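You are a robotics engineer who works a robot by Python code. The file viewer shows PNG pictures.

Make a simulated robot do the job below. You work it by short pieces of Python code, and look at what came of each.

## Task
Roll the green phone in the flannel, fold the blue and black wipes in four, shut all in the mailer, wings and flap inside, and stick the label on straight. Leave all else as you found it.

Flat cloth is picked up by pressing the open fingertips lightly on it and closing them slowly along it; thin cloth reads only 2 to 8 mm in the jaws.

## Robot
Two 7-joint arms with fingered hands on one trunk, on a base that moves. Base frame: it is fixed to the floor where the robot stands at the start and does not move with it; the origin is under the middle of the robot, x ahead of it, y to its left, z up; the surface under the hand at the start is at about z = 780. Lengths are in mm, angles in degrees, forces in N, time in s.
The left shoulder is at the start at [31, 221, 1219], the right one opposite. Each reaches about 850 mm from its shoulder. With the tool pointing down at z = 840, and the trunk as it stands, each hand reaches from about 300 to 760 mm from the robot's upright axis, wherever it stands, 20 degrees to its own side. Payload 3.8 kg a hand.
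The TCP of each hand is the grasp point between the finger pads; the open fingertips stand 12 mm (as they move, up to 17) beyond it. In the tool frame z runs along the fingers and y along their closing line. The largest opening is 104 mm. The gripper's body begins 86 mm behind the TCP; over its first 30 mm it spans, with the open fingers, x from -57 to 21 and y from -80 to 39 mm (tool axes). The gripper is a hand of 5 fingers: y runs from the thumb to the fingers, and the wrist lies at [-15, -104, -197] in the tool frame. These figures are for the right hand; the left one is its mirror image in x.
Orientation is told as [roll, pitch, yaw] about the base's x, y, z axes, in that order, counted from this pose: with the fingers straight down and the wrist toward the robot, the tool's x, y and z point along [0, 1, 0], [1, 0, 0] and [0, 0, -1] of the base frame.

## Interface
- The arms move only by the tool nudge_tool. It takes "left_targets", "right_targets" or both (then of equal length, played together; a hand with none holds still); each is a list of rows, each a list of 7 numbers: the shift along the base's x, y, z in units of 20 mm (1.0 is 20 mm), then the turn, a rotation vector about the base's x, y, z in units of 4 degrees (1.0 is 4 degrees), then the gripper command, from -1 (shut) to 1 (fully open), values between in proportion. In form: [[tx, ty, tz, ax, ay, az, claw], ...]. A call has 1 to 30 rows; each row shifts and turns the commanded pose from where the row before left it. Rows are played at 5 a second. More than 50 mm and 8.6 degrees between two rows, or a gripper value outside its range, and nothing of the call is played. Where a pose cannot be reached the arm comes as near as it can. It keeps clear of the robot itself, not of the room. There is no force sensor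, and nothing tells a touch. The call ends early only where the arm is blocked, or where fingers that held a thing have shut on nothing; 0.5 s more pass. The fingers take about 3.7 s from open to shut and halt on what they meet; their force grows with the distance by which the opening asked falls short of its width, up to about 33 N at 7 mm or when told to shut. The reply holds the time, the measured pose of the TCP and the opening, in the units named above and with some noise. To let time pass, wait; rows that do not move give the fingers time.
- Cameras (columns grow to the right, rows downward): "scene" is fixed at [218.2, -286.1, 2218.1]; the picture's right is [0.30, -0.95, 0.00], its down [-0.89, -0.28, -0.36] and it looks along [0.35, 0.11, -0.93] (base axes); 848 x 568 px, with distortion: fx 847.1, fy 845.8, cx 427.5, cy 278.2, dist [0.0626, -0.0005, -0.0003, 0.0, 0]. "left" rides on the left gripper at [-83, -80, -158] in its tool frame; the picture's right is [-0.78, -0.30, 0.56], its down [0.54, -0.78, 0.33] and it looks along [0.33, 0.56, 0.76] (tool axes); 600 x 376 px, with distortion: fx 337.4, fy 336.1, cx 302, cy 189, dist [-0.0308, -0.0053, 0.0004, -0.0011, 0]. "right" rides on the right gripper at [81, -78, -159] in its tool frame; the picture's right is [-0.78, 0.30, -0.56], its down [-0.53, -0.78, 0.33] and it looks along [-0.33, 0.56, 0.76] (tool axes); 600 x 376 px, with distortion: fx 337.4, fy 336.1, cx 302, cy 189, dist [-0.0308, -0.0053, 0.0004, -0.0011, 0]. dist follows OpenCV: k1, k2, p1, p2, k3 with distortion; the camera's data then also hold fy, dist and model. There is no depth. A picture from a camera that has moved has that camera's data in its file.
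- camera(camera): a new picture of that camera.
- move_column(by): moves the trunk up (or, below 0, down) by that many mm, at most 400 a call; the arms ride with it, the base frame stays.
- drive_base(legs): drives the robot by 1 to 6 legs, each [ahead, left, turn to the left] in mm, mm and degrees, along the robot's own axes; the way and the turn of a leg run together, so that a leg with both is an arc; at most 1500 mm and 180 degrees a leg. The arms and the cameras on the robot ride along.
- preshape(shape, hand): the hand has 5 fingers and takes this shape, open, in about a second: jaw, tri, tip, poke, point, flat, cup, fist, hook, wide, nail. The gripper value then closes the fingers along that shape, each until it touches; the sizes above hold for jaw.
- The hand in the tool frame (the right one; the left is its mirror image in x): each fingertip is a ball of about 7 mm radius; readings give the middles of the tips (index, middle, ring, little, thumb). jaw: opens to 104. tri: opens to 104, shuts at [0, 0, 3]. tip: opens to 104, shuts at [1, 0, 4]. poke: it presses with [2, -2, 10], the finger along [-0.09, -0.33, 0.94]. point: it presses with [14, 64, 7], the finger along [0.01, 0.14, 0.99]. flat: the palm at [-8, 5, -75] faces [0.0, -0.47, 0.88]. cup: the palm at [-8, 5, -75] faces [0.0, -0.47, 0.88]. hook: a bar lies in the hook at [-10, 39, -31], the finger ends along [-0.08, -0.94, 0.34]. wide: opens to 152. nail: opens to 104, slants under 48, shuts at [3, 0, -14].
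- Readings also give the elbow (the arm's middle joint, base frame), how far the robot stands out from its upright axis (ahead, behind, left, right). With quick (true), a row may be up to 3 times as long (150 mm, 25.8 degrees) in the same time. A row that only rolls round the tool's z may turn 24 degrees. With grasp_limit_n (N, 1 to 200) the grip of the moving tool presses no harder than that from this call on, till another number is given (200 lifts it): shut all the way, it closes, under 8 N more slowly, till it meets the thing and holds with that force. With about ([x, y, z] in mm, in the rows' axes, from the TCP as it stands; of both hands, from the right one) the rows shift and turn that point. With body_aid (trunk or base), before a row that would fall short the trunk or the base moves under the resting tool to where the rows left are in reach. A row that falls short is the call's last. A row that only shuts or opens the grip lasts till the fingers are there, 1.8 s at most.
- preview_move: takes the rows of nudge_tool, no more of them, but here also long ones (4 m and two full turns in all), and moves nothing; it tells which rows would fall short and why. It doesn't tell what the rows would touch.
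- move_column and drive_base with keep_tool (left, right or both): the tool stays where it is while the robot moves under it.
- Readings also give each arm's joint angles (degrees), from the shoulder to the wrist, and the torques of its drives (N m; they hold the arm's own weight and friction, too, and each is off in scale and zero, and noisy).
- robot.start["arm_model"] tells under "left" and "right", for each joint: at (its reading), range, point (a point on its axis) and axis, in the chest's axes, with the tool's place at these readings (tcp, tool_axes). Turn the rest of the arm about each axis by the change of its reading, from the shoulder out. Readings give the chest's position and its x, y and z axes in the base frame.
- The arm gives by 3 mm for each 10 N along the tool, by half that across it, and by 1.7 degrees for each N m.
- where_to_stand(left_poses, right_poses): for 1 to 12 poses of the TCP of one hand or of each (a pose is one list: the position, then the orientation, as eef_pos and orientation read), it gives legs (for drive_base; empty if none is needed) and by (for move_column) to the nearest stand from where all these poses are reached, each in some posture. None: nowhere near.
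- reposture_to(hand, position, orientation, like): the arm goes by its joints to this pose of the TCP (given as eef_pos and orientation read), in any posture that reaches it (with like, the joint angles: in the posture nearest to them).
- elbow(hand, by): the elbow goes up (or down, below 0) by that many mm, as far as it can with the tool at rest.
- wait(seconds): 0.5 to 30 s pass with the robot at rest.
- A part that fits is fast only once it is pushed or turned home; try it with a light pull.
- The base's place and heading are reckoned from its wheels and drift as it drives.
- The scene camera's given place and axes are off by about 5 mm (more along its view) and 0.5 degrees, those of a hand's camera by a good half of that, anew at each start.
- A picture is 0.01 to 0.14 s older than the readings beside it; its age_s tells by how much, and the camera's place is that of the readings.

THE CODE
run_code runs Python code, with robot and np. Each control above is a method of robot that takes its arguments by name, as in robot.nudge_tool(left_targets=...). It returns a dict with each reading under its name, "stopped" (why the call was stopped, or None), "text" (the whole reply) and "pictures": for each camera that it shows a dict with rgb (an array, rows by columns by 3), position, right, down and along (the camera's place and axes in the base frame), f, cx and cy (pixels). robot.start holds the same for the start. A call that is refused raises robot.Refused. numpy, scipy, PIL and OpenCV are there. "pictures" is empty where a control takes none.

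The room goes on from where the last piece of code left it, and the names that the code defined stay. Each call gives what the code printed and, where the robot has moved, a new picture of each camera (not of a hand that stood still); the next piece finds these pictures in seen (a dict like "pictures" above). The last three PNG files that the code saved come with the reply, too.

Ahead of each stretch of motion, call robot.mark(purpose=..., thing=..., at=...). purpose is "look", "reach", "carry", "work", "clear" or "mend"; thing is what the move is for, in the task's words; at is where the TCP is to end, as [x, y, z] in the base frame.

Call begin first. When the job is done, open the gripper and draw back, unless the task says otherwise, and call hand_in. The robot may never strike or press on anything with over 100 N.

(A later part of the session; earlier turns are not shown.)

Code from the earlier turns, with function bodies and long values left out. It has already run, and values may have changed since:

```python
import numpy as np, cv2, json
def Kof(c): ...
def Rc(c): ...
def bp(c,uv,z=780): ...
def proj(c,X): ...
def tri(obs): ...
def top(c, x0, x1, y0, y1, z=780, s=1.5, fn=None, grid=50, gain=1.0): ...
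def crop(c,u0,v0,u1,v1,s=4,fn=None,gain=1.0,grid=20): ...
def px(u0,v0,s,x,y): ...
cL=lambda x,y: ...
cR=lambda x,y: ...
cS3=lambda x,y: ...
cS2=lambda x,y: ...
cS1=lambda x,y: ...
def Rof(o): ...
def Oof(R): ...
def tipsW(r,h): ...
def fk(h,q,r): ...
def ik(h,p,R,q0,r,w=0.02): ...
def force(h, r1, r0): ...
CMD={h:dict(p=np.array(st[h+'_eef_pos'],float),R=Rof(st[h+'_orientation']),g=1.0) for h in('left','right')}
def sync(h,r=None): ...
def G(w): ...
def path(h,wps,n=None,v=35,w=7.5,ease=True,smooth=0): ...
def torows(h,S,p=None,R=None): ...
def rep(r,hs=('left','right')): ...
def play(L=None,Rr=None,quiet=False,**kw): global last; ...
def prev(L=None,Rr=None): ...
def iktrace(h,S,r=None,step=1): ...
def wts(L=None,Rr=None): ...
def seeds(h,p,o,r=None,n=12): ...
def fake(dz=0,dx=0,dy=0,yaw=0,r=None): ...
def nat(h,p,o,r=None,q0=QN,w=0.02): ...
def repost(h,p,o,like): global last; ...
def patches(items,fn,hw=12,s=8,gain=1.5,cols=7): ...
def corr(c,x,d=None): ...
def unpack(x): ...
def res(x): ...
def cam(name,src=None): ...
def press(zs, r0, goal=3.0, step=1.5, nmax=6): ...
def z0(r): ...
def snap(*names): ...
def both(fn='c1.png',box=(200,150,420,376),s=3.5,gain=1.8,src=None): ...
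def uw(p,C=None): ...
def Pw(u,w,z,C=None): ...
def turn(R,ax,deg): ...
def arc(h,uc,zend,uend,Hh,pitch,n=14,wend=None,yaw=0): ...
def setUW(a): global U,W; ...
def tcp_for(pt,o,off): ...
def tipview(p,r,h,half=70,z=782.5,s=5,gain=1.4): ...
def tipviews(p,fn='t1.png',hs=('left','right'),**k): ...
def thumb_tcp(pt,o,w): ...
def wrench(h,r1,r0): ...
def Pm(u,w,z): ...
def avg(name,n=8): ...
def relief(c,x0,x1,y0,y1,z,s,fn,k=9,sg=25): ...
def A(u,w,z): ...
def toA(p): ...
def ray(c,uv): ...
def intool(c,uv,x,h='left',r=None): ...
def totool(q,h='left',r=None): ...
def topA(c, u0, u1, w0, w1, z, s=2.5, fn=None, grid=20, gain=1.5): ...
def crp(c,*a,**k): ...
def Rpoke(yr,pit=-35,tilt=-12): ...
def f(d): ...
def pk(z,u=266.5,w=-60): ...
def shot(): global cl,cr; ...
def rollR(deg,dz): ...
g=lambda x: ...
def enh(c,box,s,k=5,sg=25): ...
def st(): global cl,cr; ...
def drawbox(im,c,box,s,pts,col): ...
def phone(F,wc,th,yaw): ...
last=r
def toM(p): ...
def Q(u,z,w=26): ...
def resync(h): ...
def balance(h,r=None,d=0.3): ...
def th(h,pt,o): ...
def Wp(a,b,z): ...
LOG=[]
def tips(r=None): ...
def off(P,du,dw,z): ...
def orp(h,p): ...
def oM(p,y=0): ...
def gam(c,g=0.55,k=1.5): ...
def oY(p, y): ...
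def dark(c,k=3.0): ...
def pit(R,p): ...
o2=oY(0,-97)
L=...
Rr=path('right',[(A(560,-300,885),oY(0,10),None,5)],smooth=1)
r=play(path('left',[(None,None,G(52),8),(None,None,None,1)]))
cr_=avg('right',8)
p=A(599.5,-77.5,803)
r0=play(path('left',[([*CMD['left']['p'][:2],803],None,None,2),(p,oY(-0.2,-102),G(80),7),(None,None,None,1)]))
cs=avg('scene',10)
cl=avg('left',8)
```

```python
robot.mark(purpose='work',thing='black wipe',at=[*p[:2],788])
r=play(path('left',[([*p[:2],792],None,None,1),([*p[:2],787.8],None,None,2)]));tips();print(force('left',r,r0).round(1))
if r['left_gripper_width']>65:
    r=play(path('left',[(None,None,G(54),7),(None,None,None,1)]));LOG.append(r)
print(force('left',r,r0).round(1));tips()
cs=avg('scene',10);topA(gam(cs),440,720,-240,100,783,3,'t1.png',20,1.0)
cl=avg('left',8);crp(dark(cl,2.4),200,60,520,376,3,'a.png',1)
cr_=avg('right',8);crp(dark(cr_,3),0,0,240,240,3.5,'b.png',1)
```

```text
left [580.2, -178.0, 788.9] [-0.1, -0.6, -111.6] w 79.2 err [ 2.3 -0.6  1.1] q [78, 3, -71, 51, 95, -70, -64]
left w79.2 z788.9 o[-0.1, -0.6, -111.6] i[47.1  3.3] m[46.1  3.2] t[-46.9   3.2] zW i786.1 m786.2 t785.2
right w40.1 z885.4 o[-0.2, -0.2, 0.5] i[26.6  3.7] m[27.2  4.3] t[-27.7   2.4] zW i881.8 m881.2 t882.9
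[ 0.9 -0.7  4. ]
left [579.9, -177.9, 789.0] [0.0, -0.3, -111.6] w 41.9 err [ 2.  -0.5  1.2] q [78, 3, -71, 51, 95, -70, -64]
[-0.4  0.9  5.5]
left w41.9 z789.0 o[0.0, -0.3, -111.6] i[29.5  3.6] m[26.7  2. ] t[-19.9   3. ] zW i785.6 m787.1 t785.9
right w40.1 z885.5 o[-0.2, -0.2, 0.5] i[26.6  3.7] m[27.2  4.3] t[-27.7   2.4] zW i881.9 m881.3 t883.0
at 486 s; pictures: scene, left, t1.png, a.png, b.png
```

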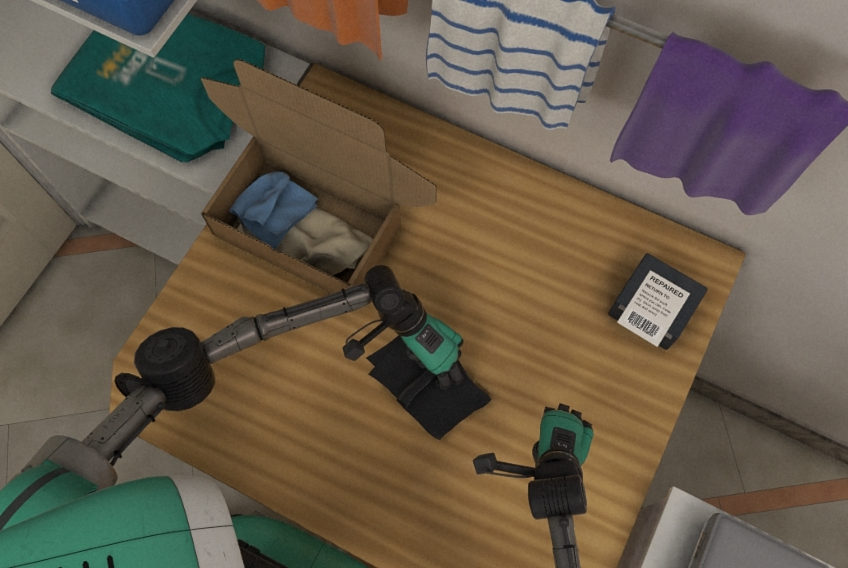

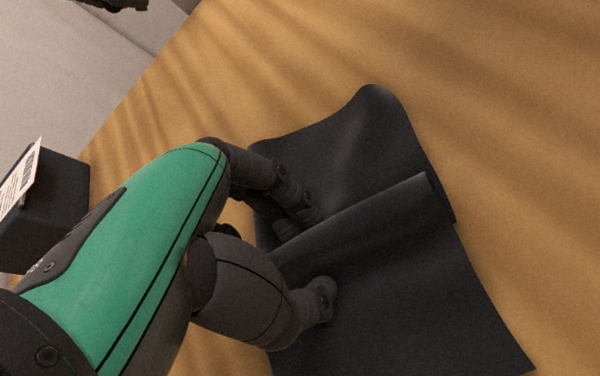

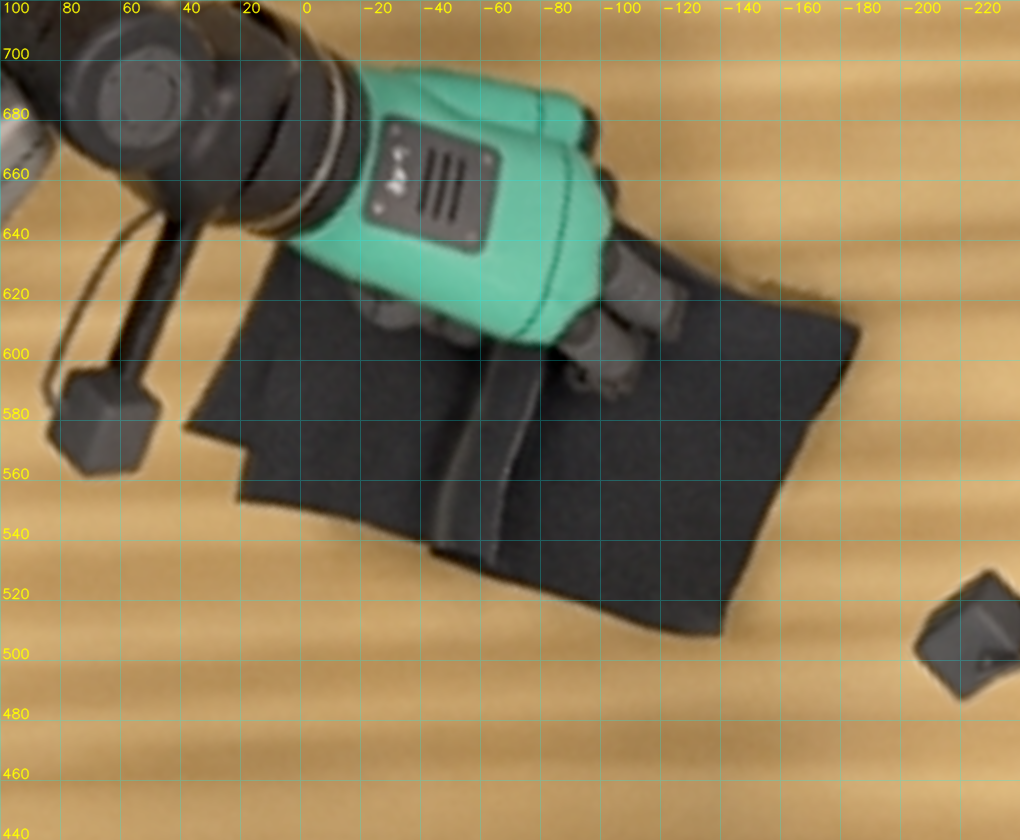

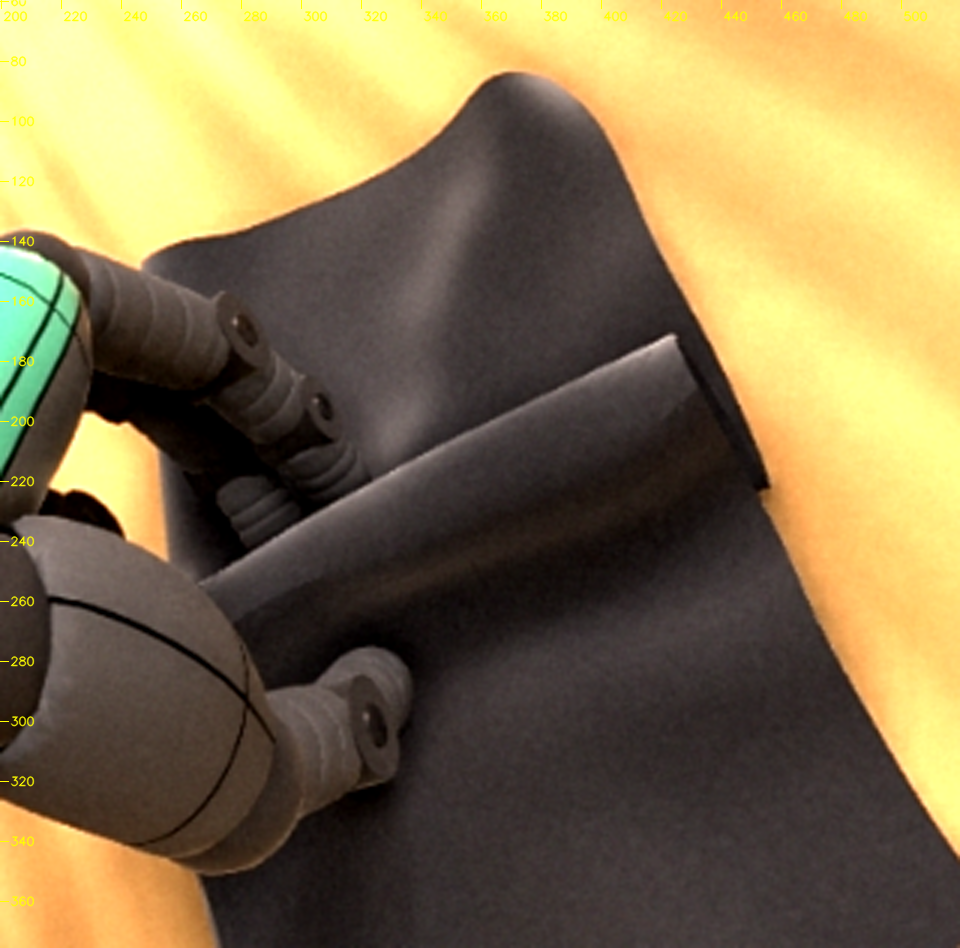

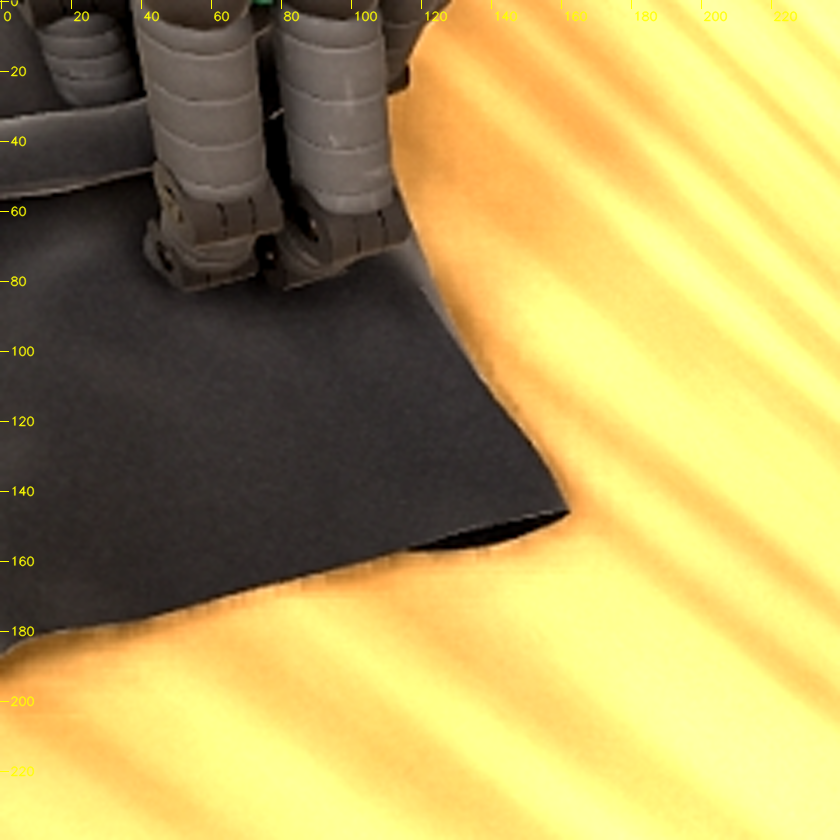

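```python
CMD['left']['g']=G(42)
r=play(path('left',[([*CMD['left']['p'][:2],787.2],oY(-1.0,-102),G(38),1),(None,None,G(8),7),(None,None,-1,2),(None,None,None,1)]),grasp_limit_n=16);LOG.append(r);tips()
cs=avg('scene',6);topA(gam(cs),440,720,-240,100,783,3,'t2.png',20,1.0)
if r['left_gripper_width']>2:
    P=CMD['left']['p'].copy()
    robot.mark(purpose='work',thing='black wipe',at=[*P[:2],900])
    r=play(path('left',[([*P[:2],796],None,None,2),([*P[:2],842],None,None,5)]));LOG.append(r);tips()
cs=avg('scene',10);topA(gam(cs),440,720,-240,100,783,3,'t1.png',20,1.0)
cl=avg('left',8);crp(dark(cl,2.4),200,60,520,376,3,'a.png',1)
```

```text
left [579.6, -177.8, 789.2] [-0.1, -1.2, -111.6] w 11.3 err [ 1.7 -0.4  2. ] q [78, 3, -71, 51, 95, -70, -64]
left w11.3 z789.2 o[-0.1, -1.2, -111.6] i[11.7  2.8] m[9.9 1.5] t[-3.7  0.3] zW i786.7 m787.9 t788.8
right w40.1 z885.5 o[-0.2, -0.2, 0.5] i[26.6  3.7] m[27.2  4.3] t[-27.7   2.4] zW i881.9 m881.3 t883.0
left [579.5, -178.4, 842.5] [-0.1, -1.0, -111.6] w 8.5 err [ 1.6 -1.   0.5] q [83, 5, -71, 56, 97, -73, -59]
left w8.5 z842.5 o[-0.1, -1.0, -111.6] i[10.6  4.1] m[8.8 2.9] t[-3.8  0.3] zW i838.6 m839.7 t842.1
right w40.1 z885.3 o[-0.2, -0.2, 0.5] i[26.6  3.7] m[27.2  4.3] t[-27.7   2.4] zW i881.7 m881.1 t882.8
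at 491 s; pictures: scene, left, t2.png, t1.png, a.png
```

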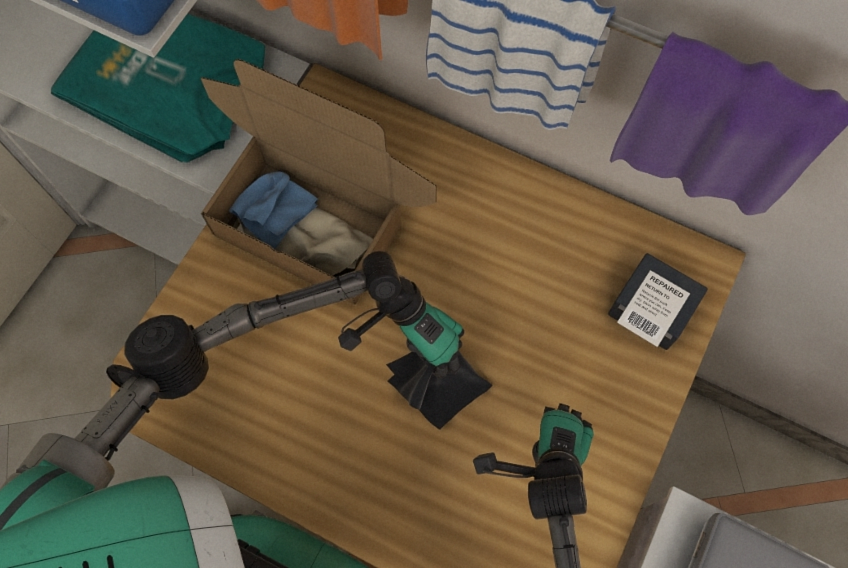

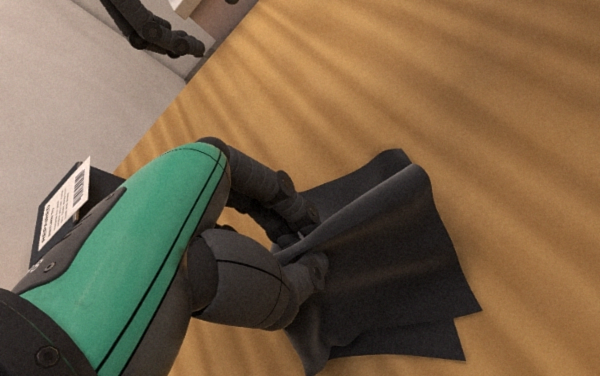

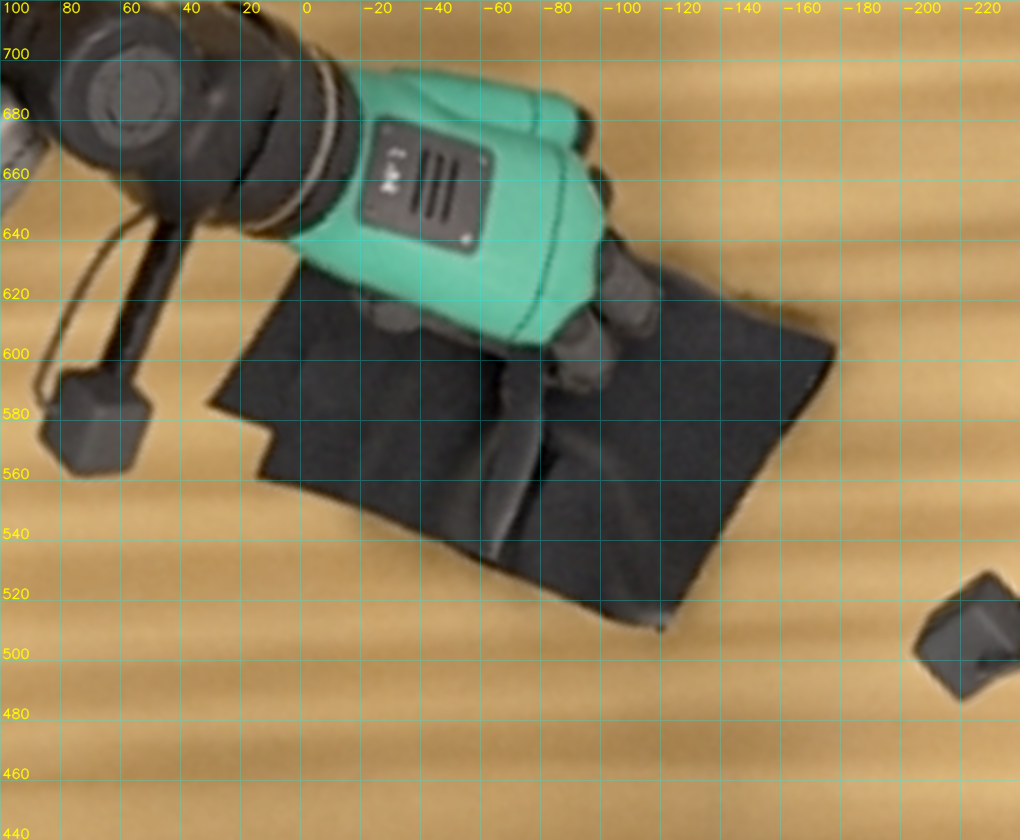

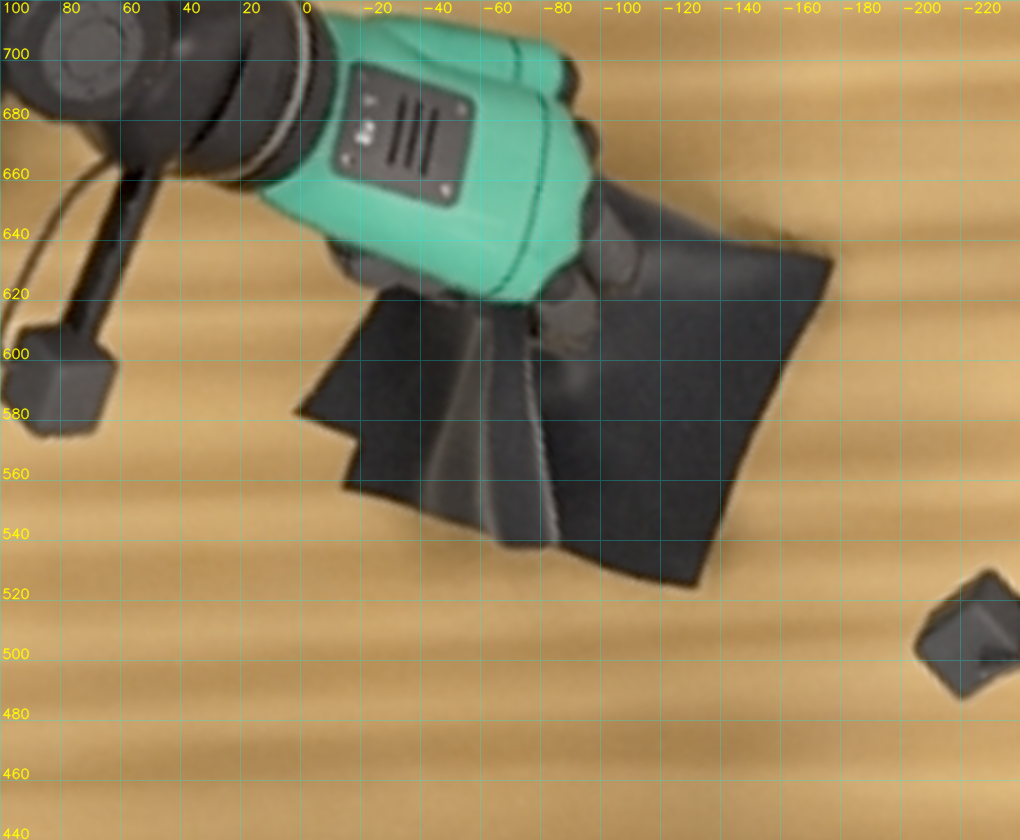

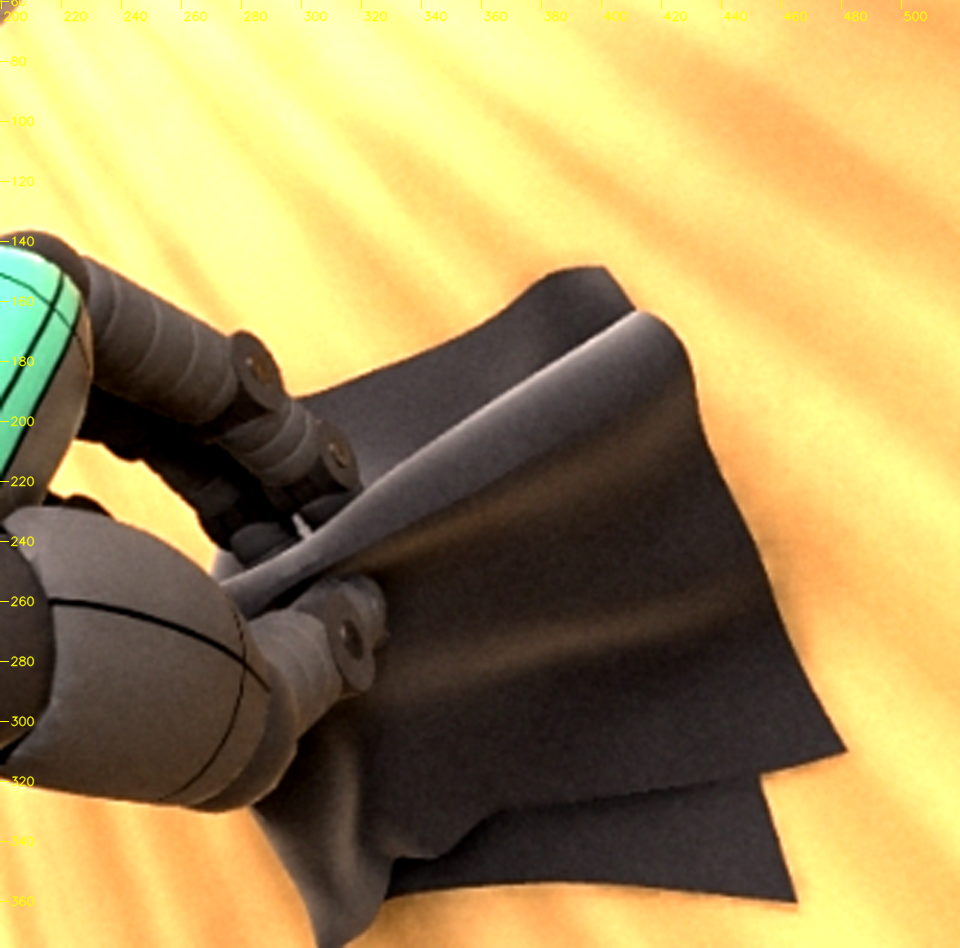

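```python
robot.mark(purpose='carry',thing='black wipe',at=Pm(114,-60,832).tolist())
L=path('left',[([*P[:2],905],None,None,5),(A(580,40,938),oY(0,-55),None,7),(Pm(-66,-59,935),oM(0),None,8)],smooth=2)
L2=[[Pm(a,-59,z),oM(p),-1] for a,z,p in[(-20,925,0),(20,905,0),(60,875,-3),(95,848,-7),(115,832,-10)]]
r=prev(L+L2,None)
if 'every row' in r['text']:
    r=play(L);LOG.append(r);tips()
    cs=avg('scene',12);crp(gam(cs),230,220,410,380,5.5,'s.png',1)
    cl=avg('left',6);crp(gam(cl),200,100,520,376,3,'a.png',1)
```

```text
every row is in reach
left fingertips at the last pose, as now bent (base frame): [[805.0, 52.0, 830.0], [806.0, 69.0, 830.0], [784.0, 89.0, 895.0], [783.0, 101.0, 899.0], [791.0, 61.0, 831.0]]
left [616.8, 92.6, 934.6] [-0.2, -0.1, -9.7] w 8.5 err [ 2.   0.  -0.4] q [88, 56, -72, 116, 56, -80, 59]
left w8.5 z934.6 o[-0.2, -0.1, -9.7] i[10.6  4.1] m[8.8 2.9] t[-3.8  0.3] zW i930.6 m931.7 t934.3
right w40.1 z885.4 o[-0.2, -0.2, 0.5] i[26.6  3.7] m[27.2  4.3] t[-27.7   2.4] zW i881.8 m881.2 t882.9
at 496 s; pictures: scene, left, s.png, a.png
```

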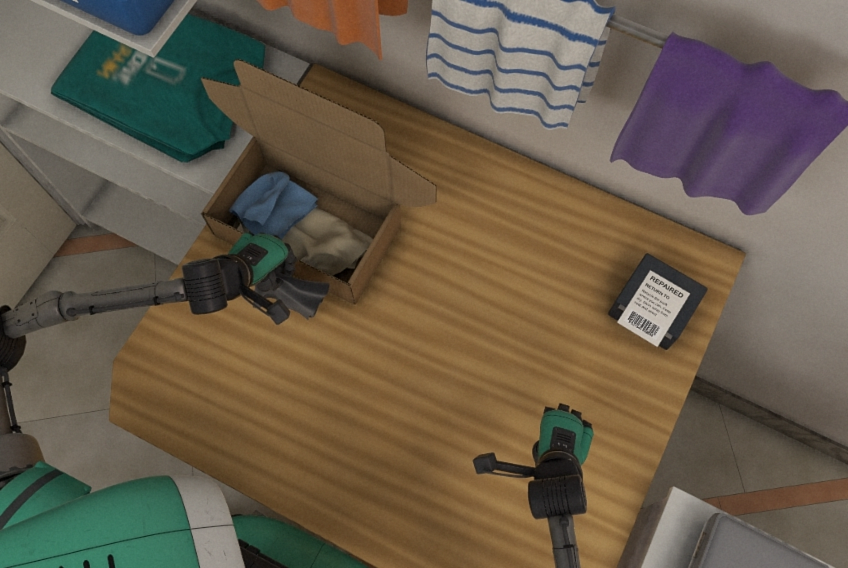

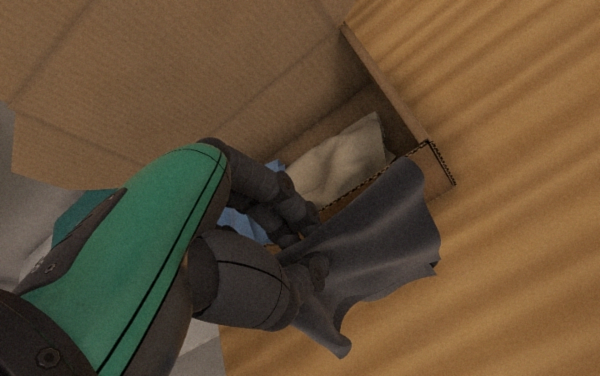

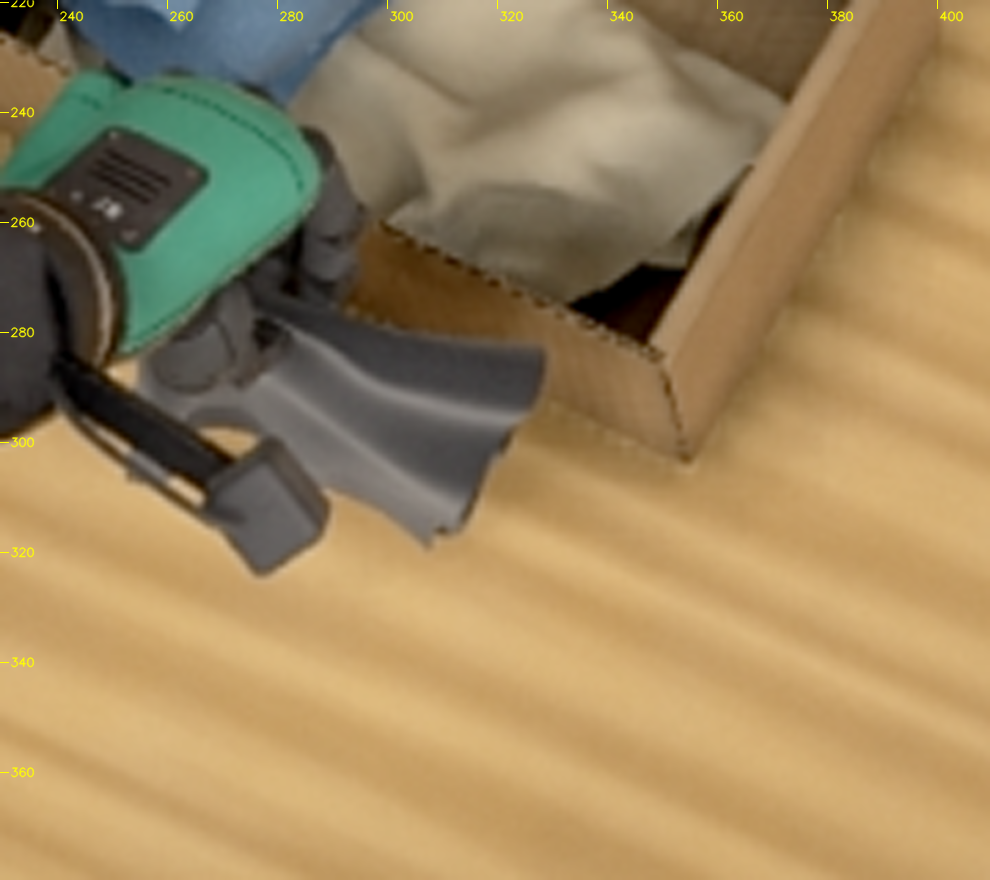

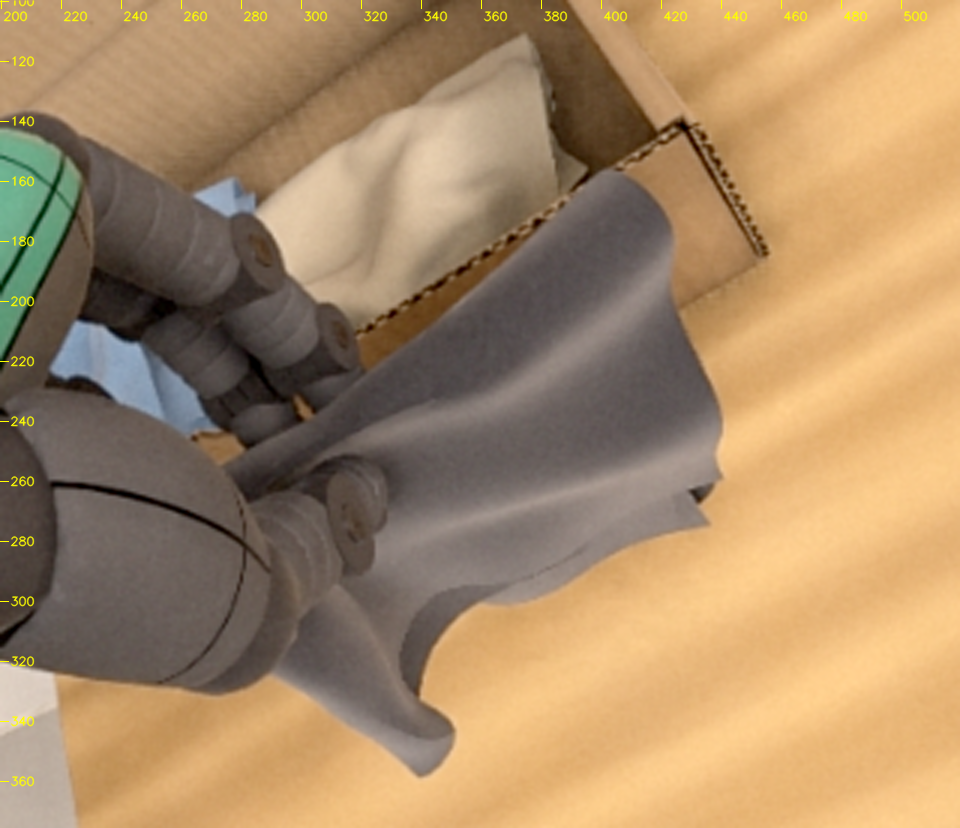

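```python
for n,a,b in[('crest end',(328,283.5),(406,157)),('top corner',(314,316),(440,258)),('inner corner',(308,319),(436,274))]:
    X,e=tri([(cs,a),(cl,b)]);print(n,toM(X),e)
print(toM(last['left_eef_pos']))
```

```text
crest end [ -30.  -129.8  919.7] [3.2, 3.2]
top corner [ -65.9 -108.6  825. ] [1.3, 1.3]
inner corner [-72.4 -98.4 813. ] [1.2, 1.2]
[-64.  -58.6 934.6]
at 496 s; pictures: none, as the robot has not moved
```

```python
L=path('left',[(Pm(a,-54,z),oM(p),None,n) for a,z,p,n in[(-20,926,0,3),(20,908,0,3),(62,882,-3,3),(98,856,-8,3),(117,834,-12,3)]],smooth=1)
r=play(L);LOG.append(r);tips()
cs=avg('scene',12);crp(gam(cs),230,150,410,310,5.5,'s.png',1)
cl=avg('left',6);crp(gam(cl),200,100,560,376,2.7,'a.png',1)
```

```text
left [796.9, 66.5, 832.9] [0.1, -11.9, -10.0] w 8.4 err [ 0.9 -0.4 -1.1] q [80, 35, -76, 74, 38, -51, 50]
left w8.4 z832.9 o[0.1, -11.9, -10.0] i[10.6  4.1] m[8.8 2.9] t[-3.8  0.3] zW i831.1 m831.9 t831.8
right w40.1 z885.2 o[-0.2, -0.2, 0.5] i[26.6  3.7] m[27.2  4.3] t[-27.7   2.4] zW i881.6 m881.0 t882.7
at 499 s; pictures: scene, left, s.png, a.png
```

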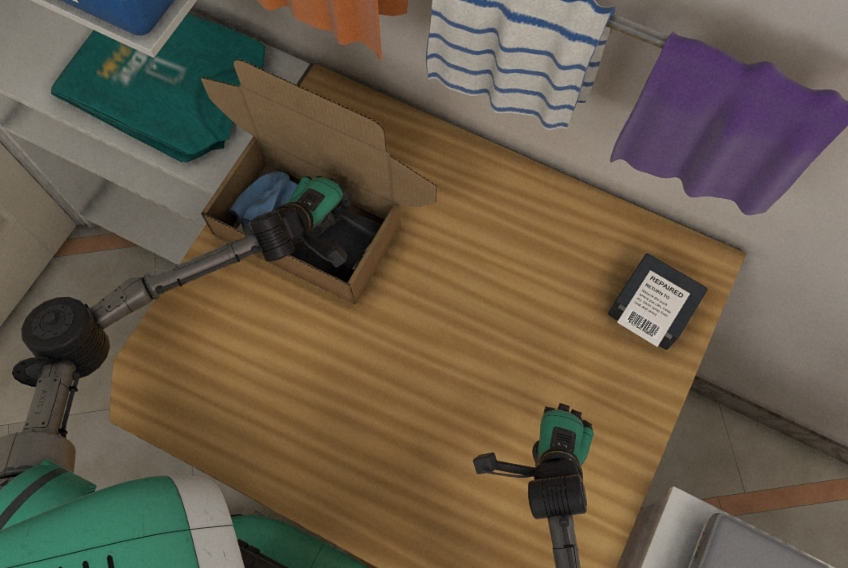

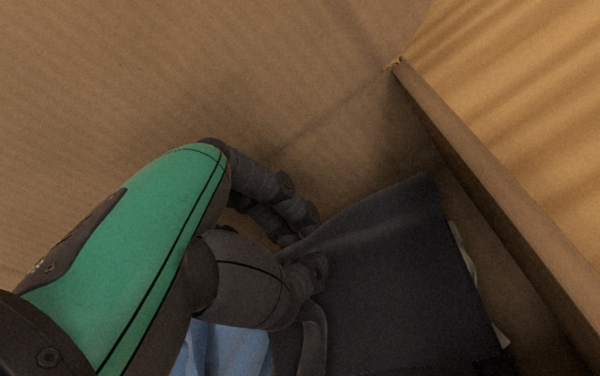

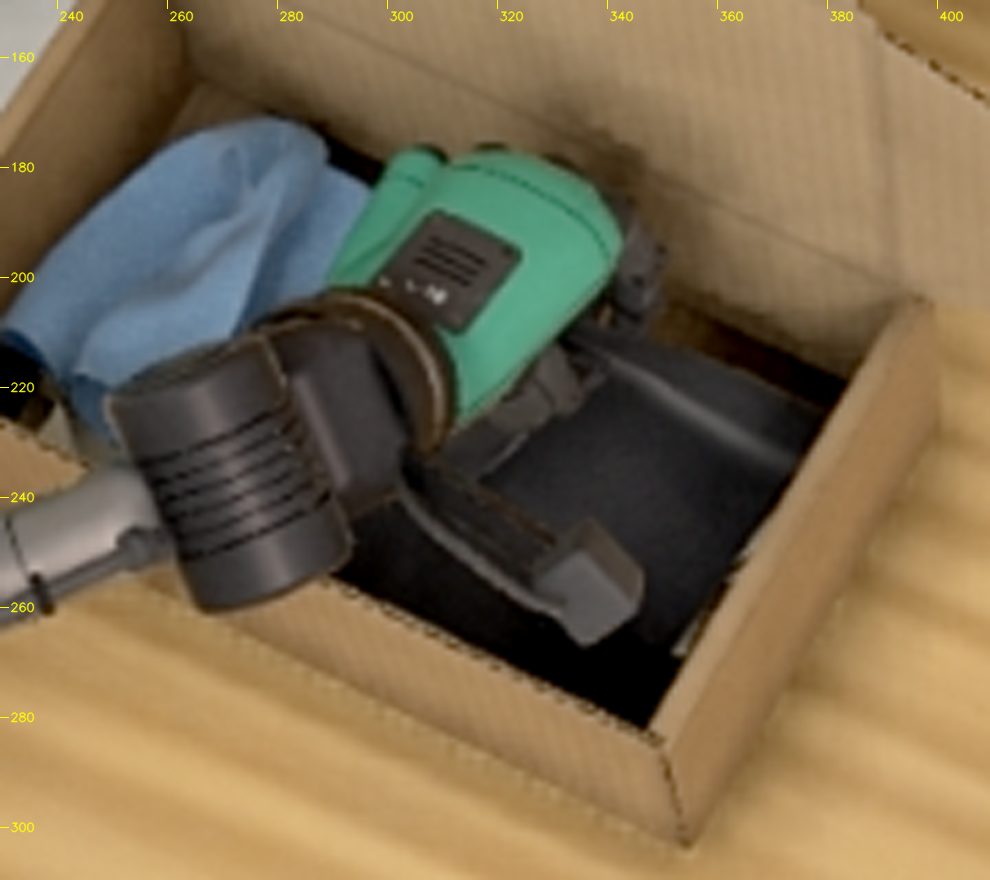

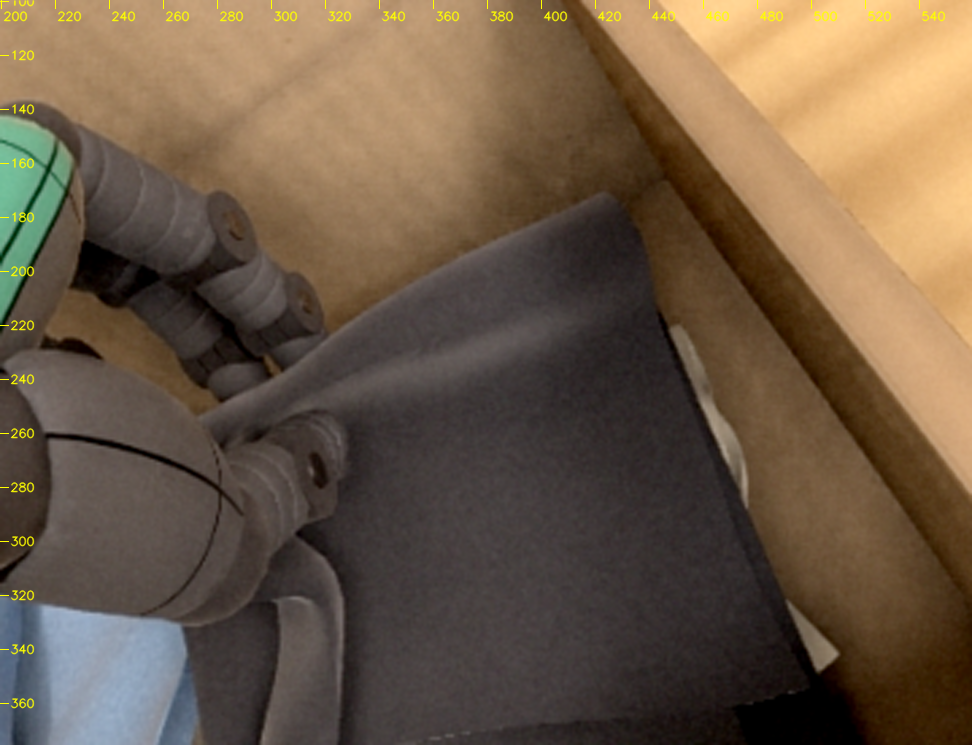

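```python
robot.mark(purpose='clear',thing='black wipe',at=Pm(60,20,945).tolist())
L=path('left',[(Pm(117,-54,828),oM(-13),G(24),3),(Pm(116,-54,834),oM(-14),G(30),2),(Pm(110,-54,880),oM(-13),G(32),3),(Pm(62,15,940),oM(-4),G(36),4)],smooth=0)
r=play(L);LOG.append(r)
cs=avg('scene',16);crp(gam(cs),220,150,410,310,5.3,'s.png',1)
cl=avg('left',10);crp(gam(cl,0.5,1.6),300,120,600,376,3.4,'a.png',1)
```

```text
left [754.5, 143.8, 939.5] [-0.2, -4.1, -9.8] w 34.8 err [ 1.2 -0.3 -0.5] q [89, 49, -71, 87, 58, -66, 38]
at 502 s; pictures: scene, left, s.png, a.png
```

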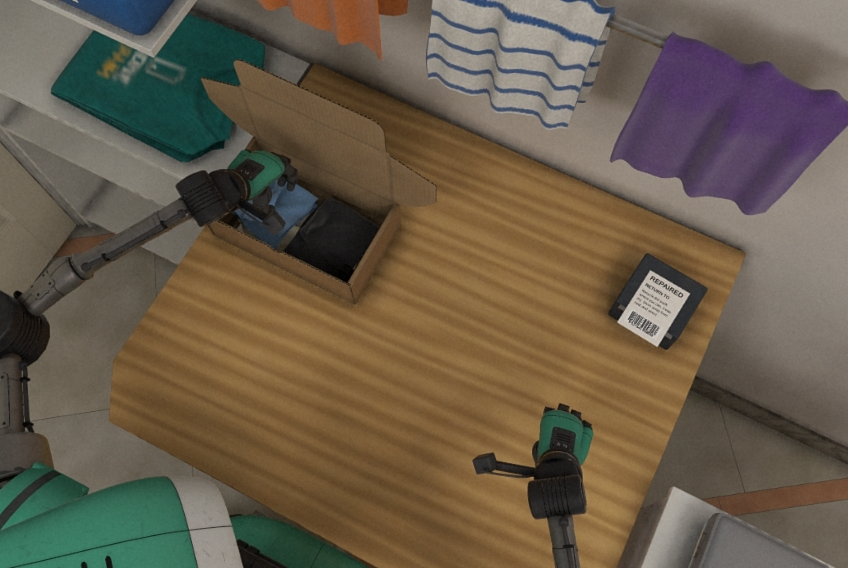

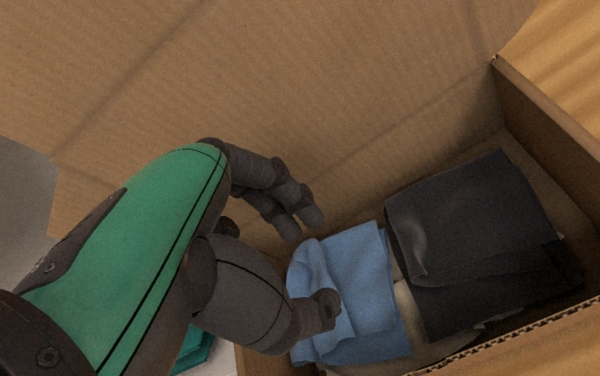

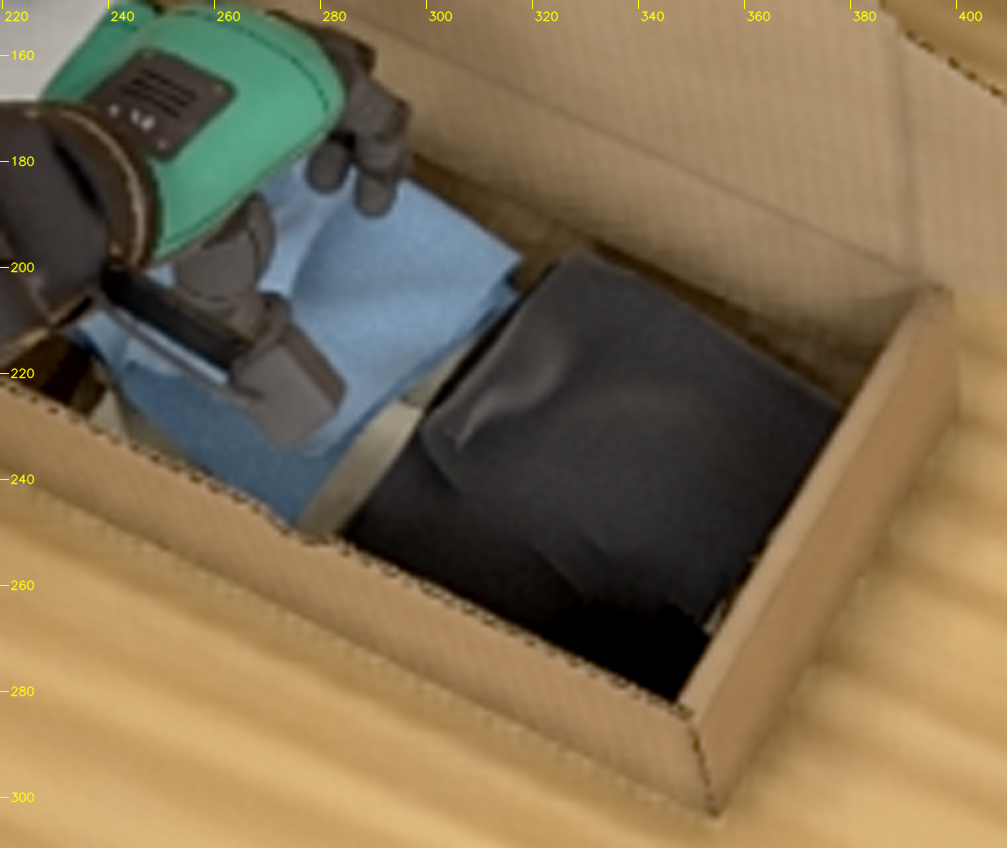

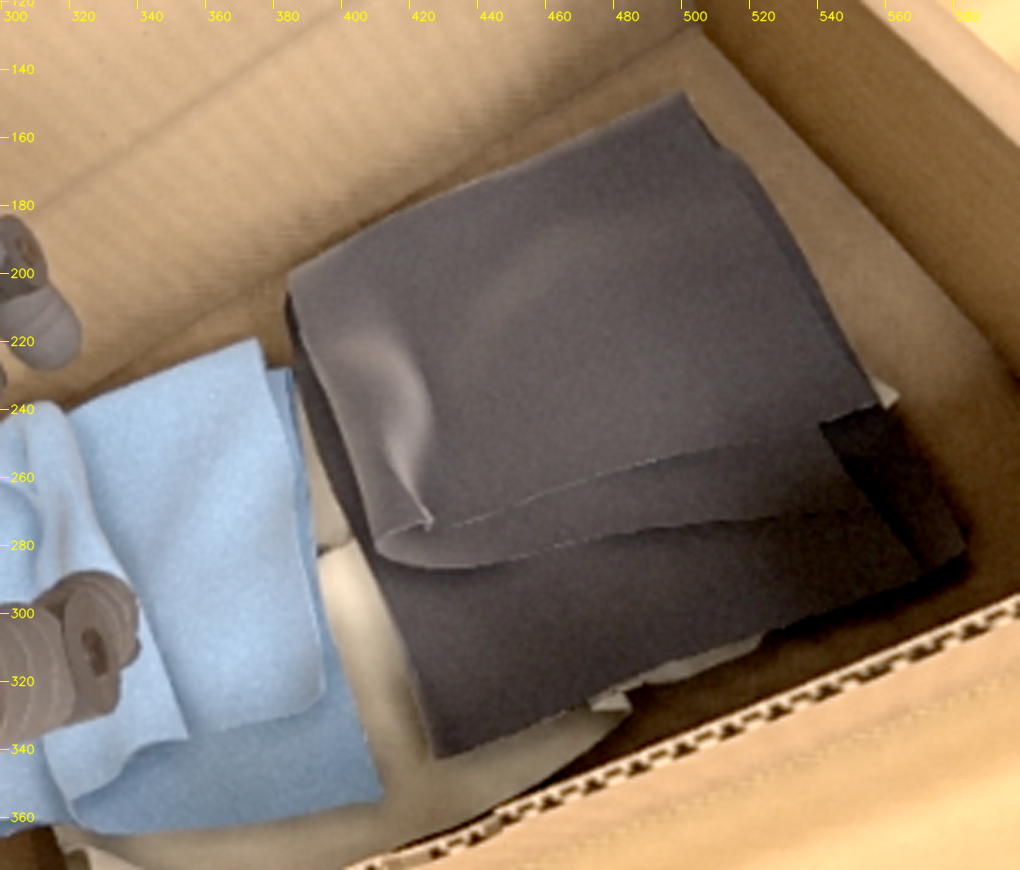

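```python
def topM(c,u0,u1,w0,w1,z,s,fn,gain=1.0):
    # top view in the mailer's axes
    o=Pm(0,0,0);eu_=Pm(1,0,0)-o;ew_=Pm(0,1,0)-o;M=np.array([eu_,ew_,[0,0,1.]])
    d=dict(c);d['position']=M@(np.array(c['position'])-o)
    for k in('right','down','along'): d[k]=M@np.array(c[k])
    d['rgb']=np.clip(c['rgb'],0,255).astype(np.uint8)
    return top(d,u0,u1,w0,w1,z,s,fn,20,gain)
topM(gam(cl,0.5,1.6),-10,190,-160,80,808,4.5,'t1.png')
topM(gam(cs,0.5,1.8),-10,190,-160,80,808,4.5,'t2.png')
for n,b,a in[('crestL',(385,200),(329,196)),('tube tip',(426,273),(306,234)),('tube left',(410,280),(300,229)),('low fold end',(428,343),(283,252))]:
    X,e=tri([(cs,a),(cl,b)]);print(n,toM(X),e)
for n,b in[('top corner',(557,239)),('2nd corner',(558,269)),('3rd',(571,288)),('4th',(583,282)),('crestR',(501,147))]:
    print(n,[toM(bp(cl,b,z)).tolist() for z in(790,800,812)])
```

```text
crestL [155.9 -11.4 801.6] [2.4, 2.4]
tube tip [ 60.7 -21.3 834.2] [0.2, 0.2]
tube left [ 60.5  -9.5 841.3] [1.2, 1.2]
low fold end [ 21.7   8.6 801.6] [0.3, 0.3]
top corner [[53.0, -113.3, 790.0], [50.5, -111.8, 800.0], [47.5, -110.0, 812.0]]
2nd corner [[33.9, -100.9, 790.0], [32.0, -99.8, 800.0], [29.8, -98.5, 812.0]]
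3rd [[19.0, -100.1, 790.0], [17.6, -99.0, 800.0], [16.0, -97.7, 812.0]]
4th [[19.3, -108.8, 790.0], [17.9, -107.4, 800.0], [16.3, -105.8, 812.0]]
crestR [[144.9, -126.7, 790.0], [139.4, -124.7, 800.0], [132.8, -122.3, 812.0]]
at 502 s; pictures: t1.png, t2.png
```

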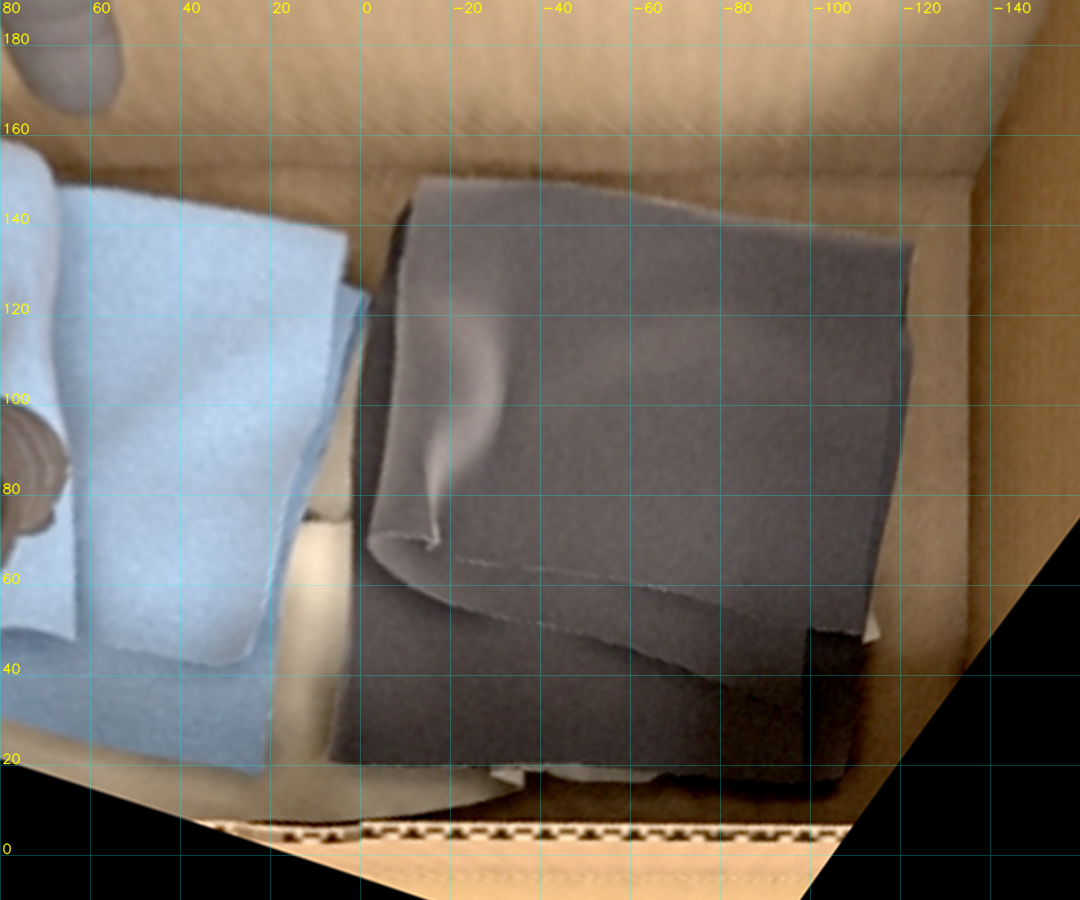

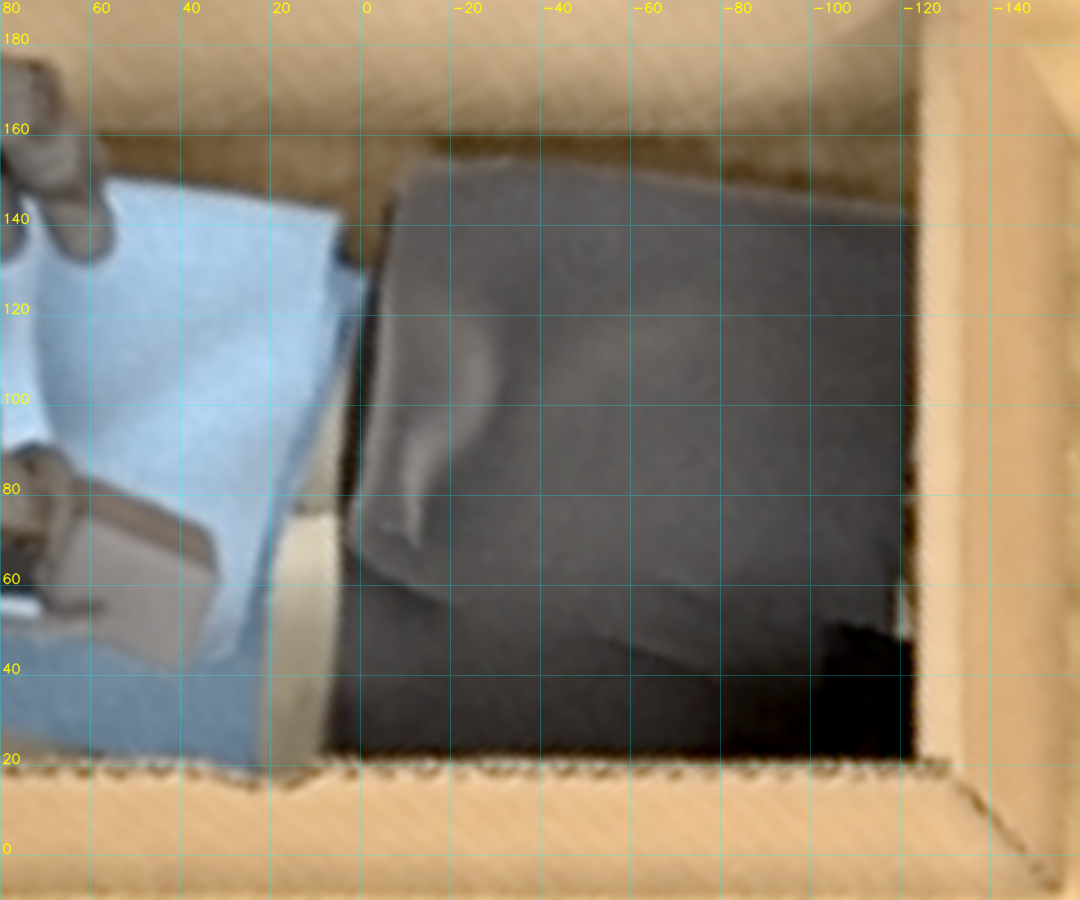

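```python
robot.mark(purpose='work',thing='black wipe',at=Pm(68,-42,820).tolist())
L=path('left',[(Pm(95,-42,880),oM(-2),G(14),4),(Pm(100,-45,840),oM(-2),G(8),3)],smooth=1)
r0=play(L);r0['left_z0']=840
r=play(path('left',[(Pm(100,-45,820),None,None,3)]));print(force('left',r,r0).round(1))
cl0=avg('left',6)
r=play(path('left',[(Pm(82,-43,820),None,None,4)]));print(force('left',r,r0).round(1));tips()
cl=avg('left',6);cs=avg('scene',10)
topM(gam(cl0,0.5,1.6),-10,190,-160,80,808,3.5,'t0.png');topM(gam(cl,0.5,1.6),-10,190,-160,80,808,3.5,'t1.png')
topM(gam(cs,0.5,1.8),-10,190,-160,80,808,3.5,'t2.png')
```

```text
left [782.5, 78.3, 838.8] [-0.1, -2.2, -9.9] w 11.2 err [ 1.7 -0.3 -1.2] q [84, 34, -76, 70, 51, -58, 42]
left [783.1, 77.9, 819.5] [-0.2, -2.2, -9.9] w 8.2 err [ 2.3 -0.7 -0.5] q [82, 33, -77, 69, 50, -56, 42]
[-0.5  0.2  0.5]
left [764.5, 83.3, 819.5] [-0.1, -2.3, -9.9] w 8.2 err [ 1.2 -0.3 -0.5] q [81, 37, -77, 76, 48, -57, 45]
[ 0.6 -0.8  0.3]
left w8.2 z819.5 o[-0.1, -2.3, -9.9] i[11.  4.] m[11.   4.1] t[-11.8   3.4] zW i816.0 m815.8 t815.6
right w40.1 z885.3 o[-0.2, -0.2, 0.5] i[26.6  3.7] m[27.2  4.3] t[-27.7   2.4] zW i881.7 m881.1 t882.8
at 506 s; pictures: scene, left, t0.png, t1.png, t2.png
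```

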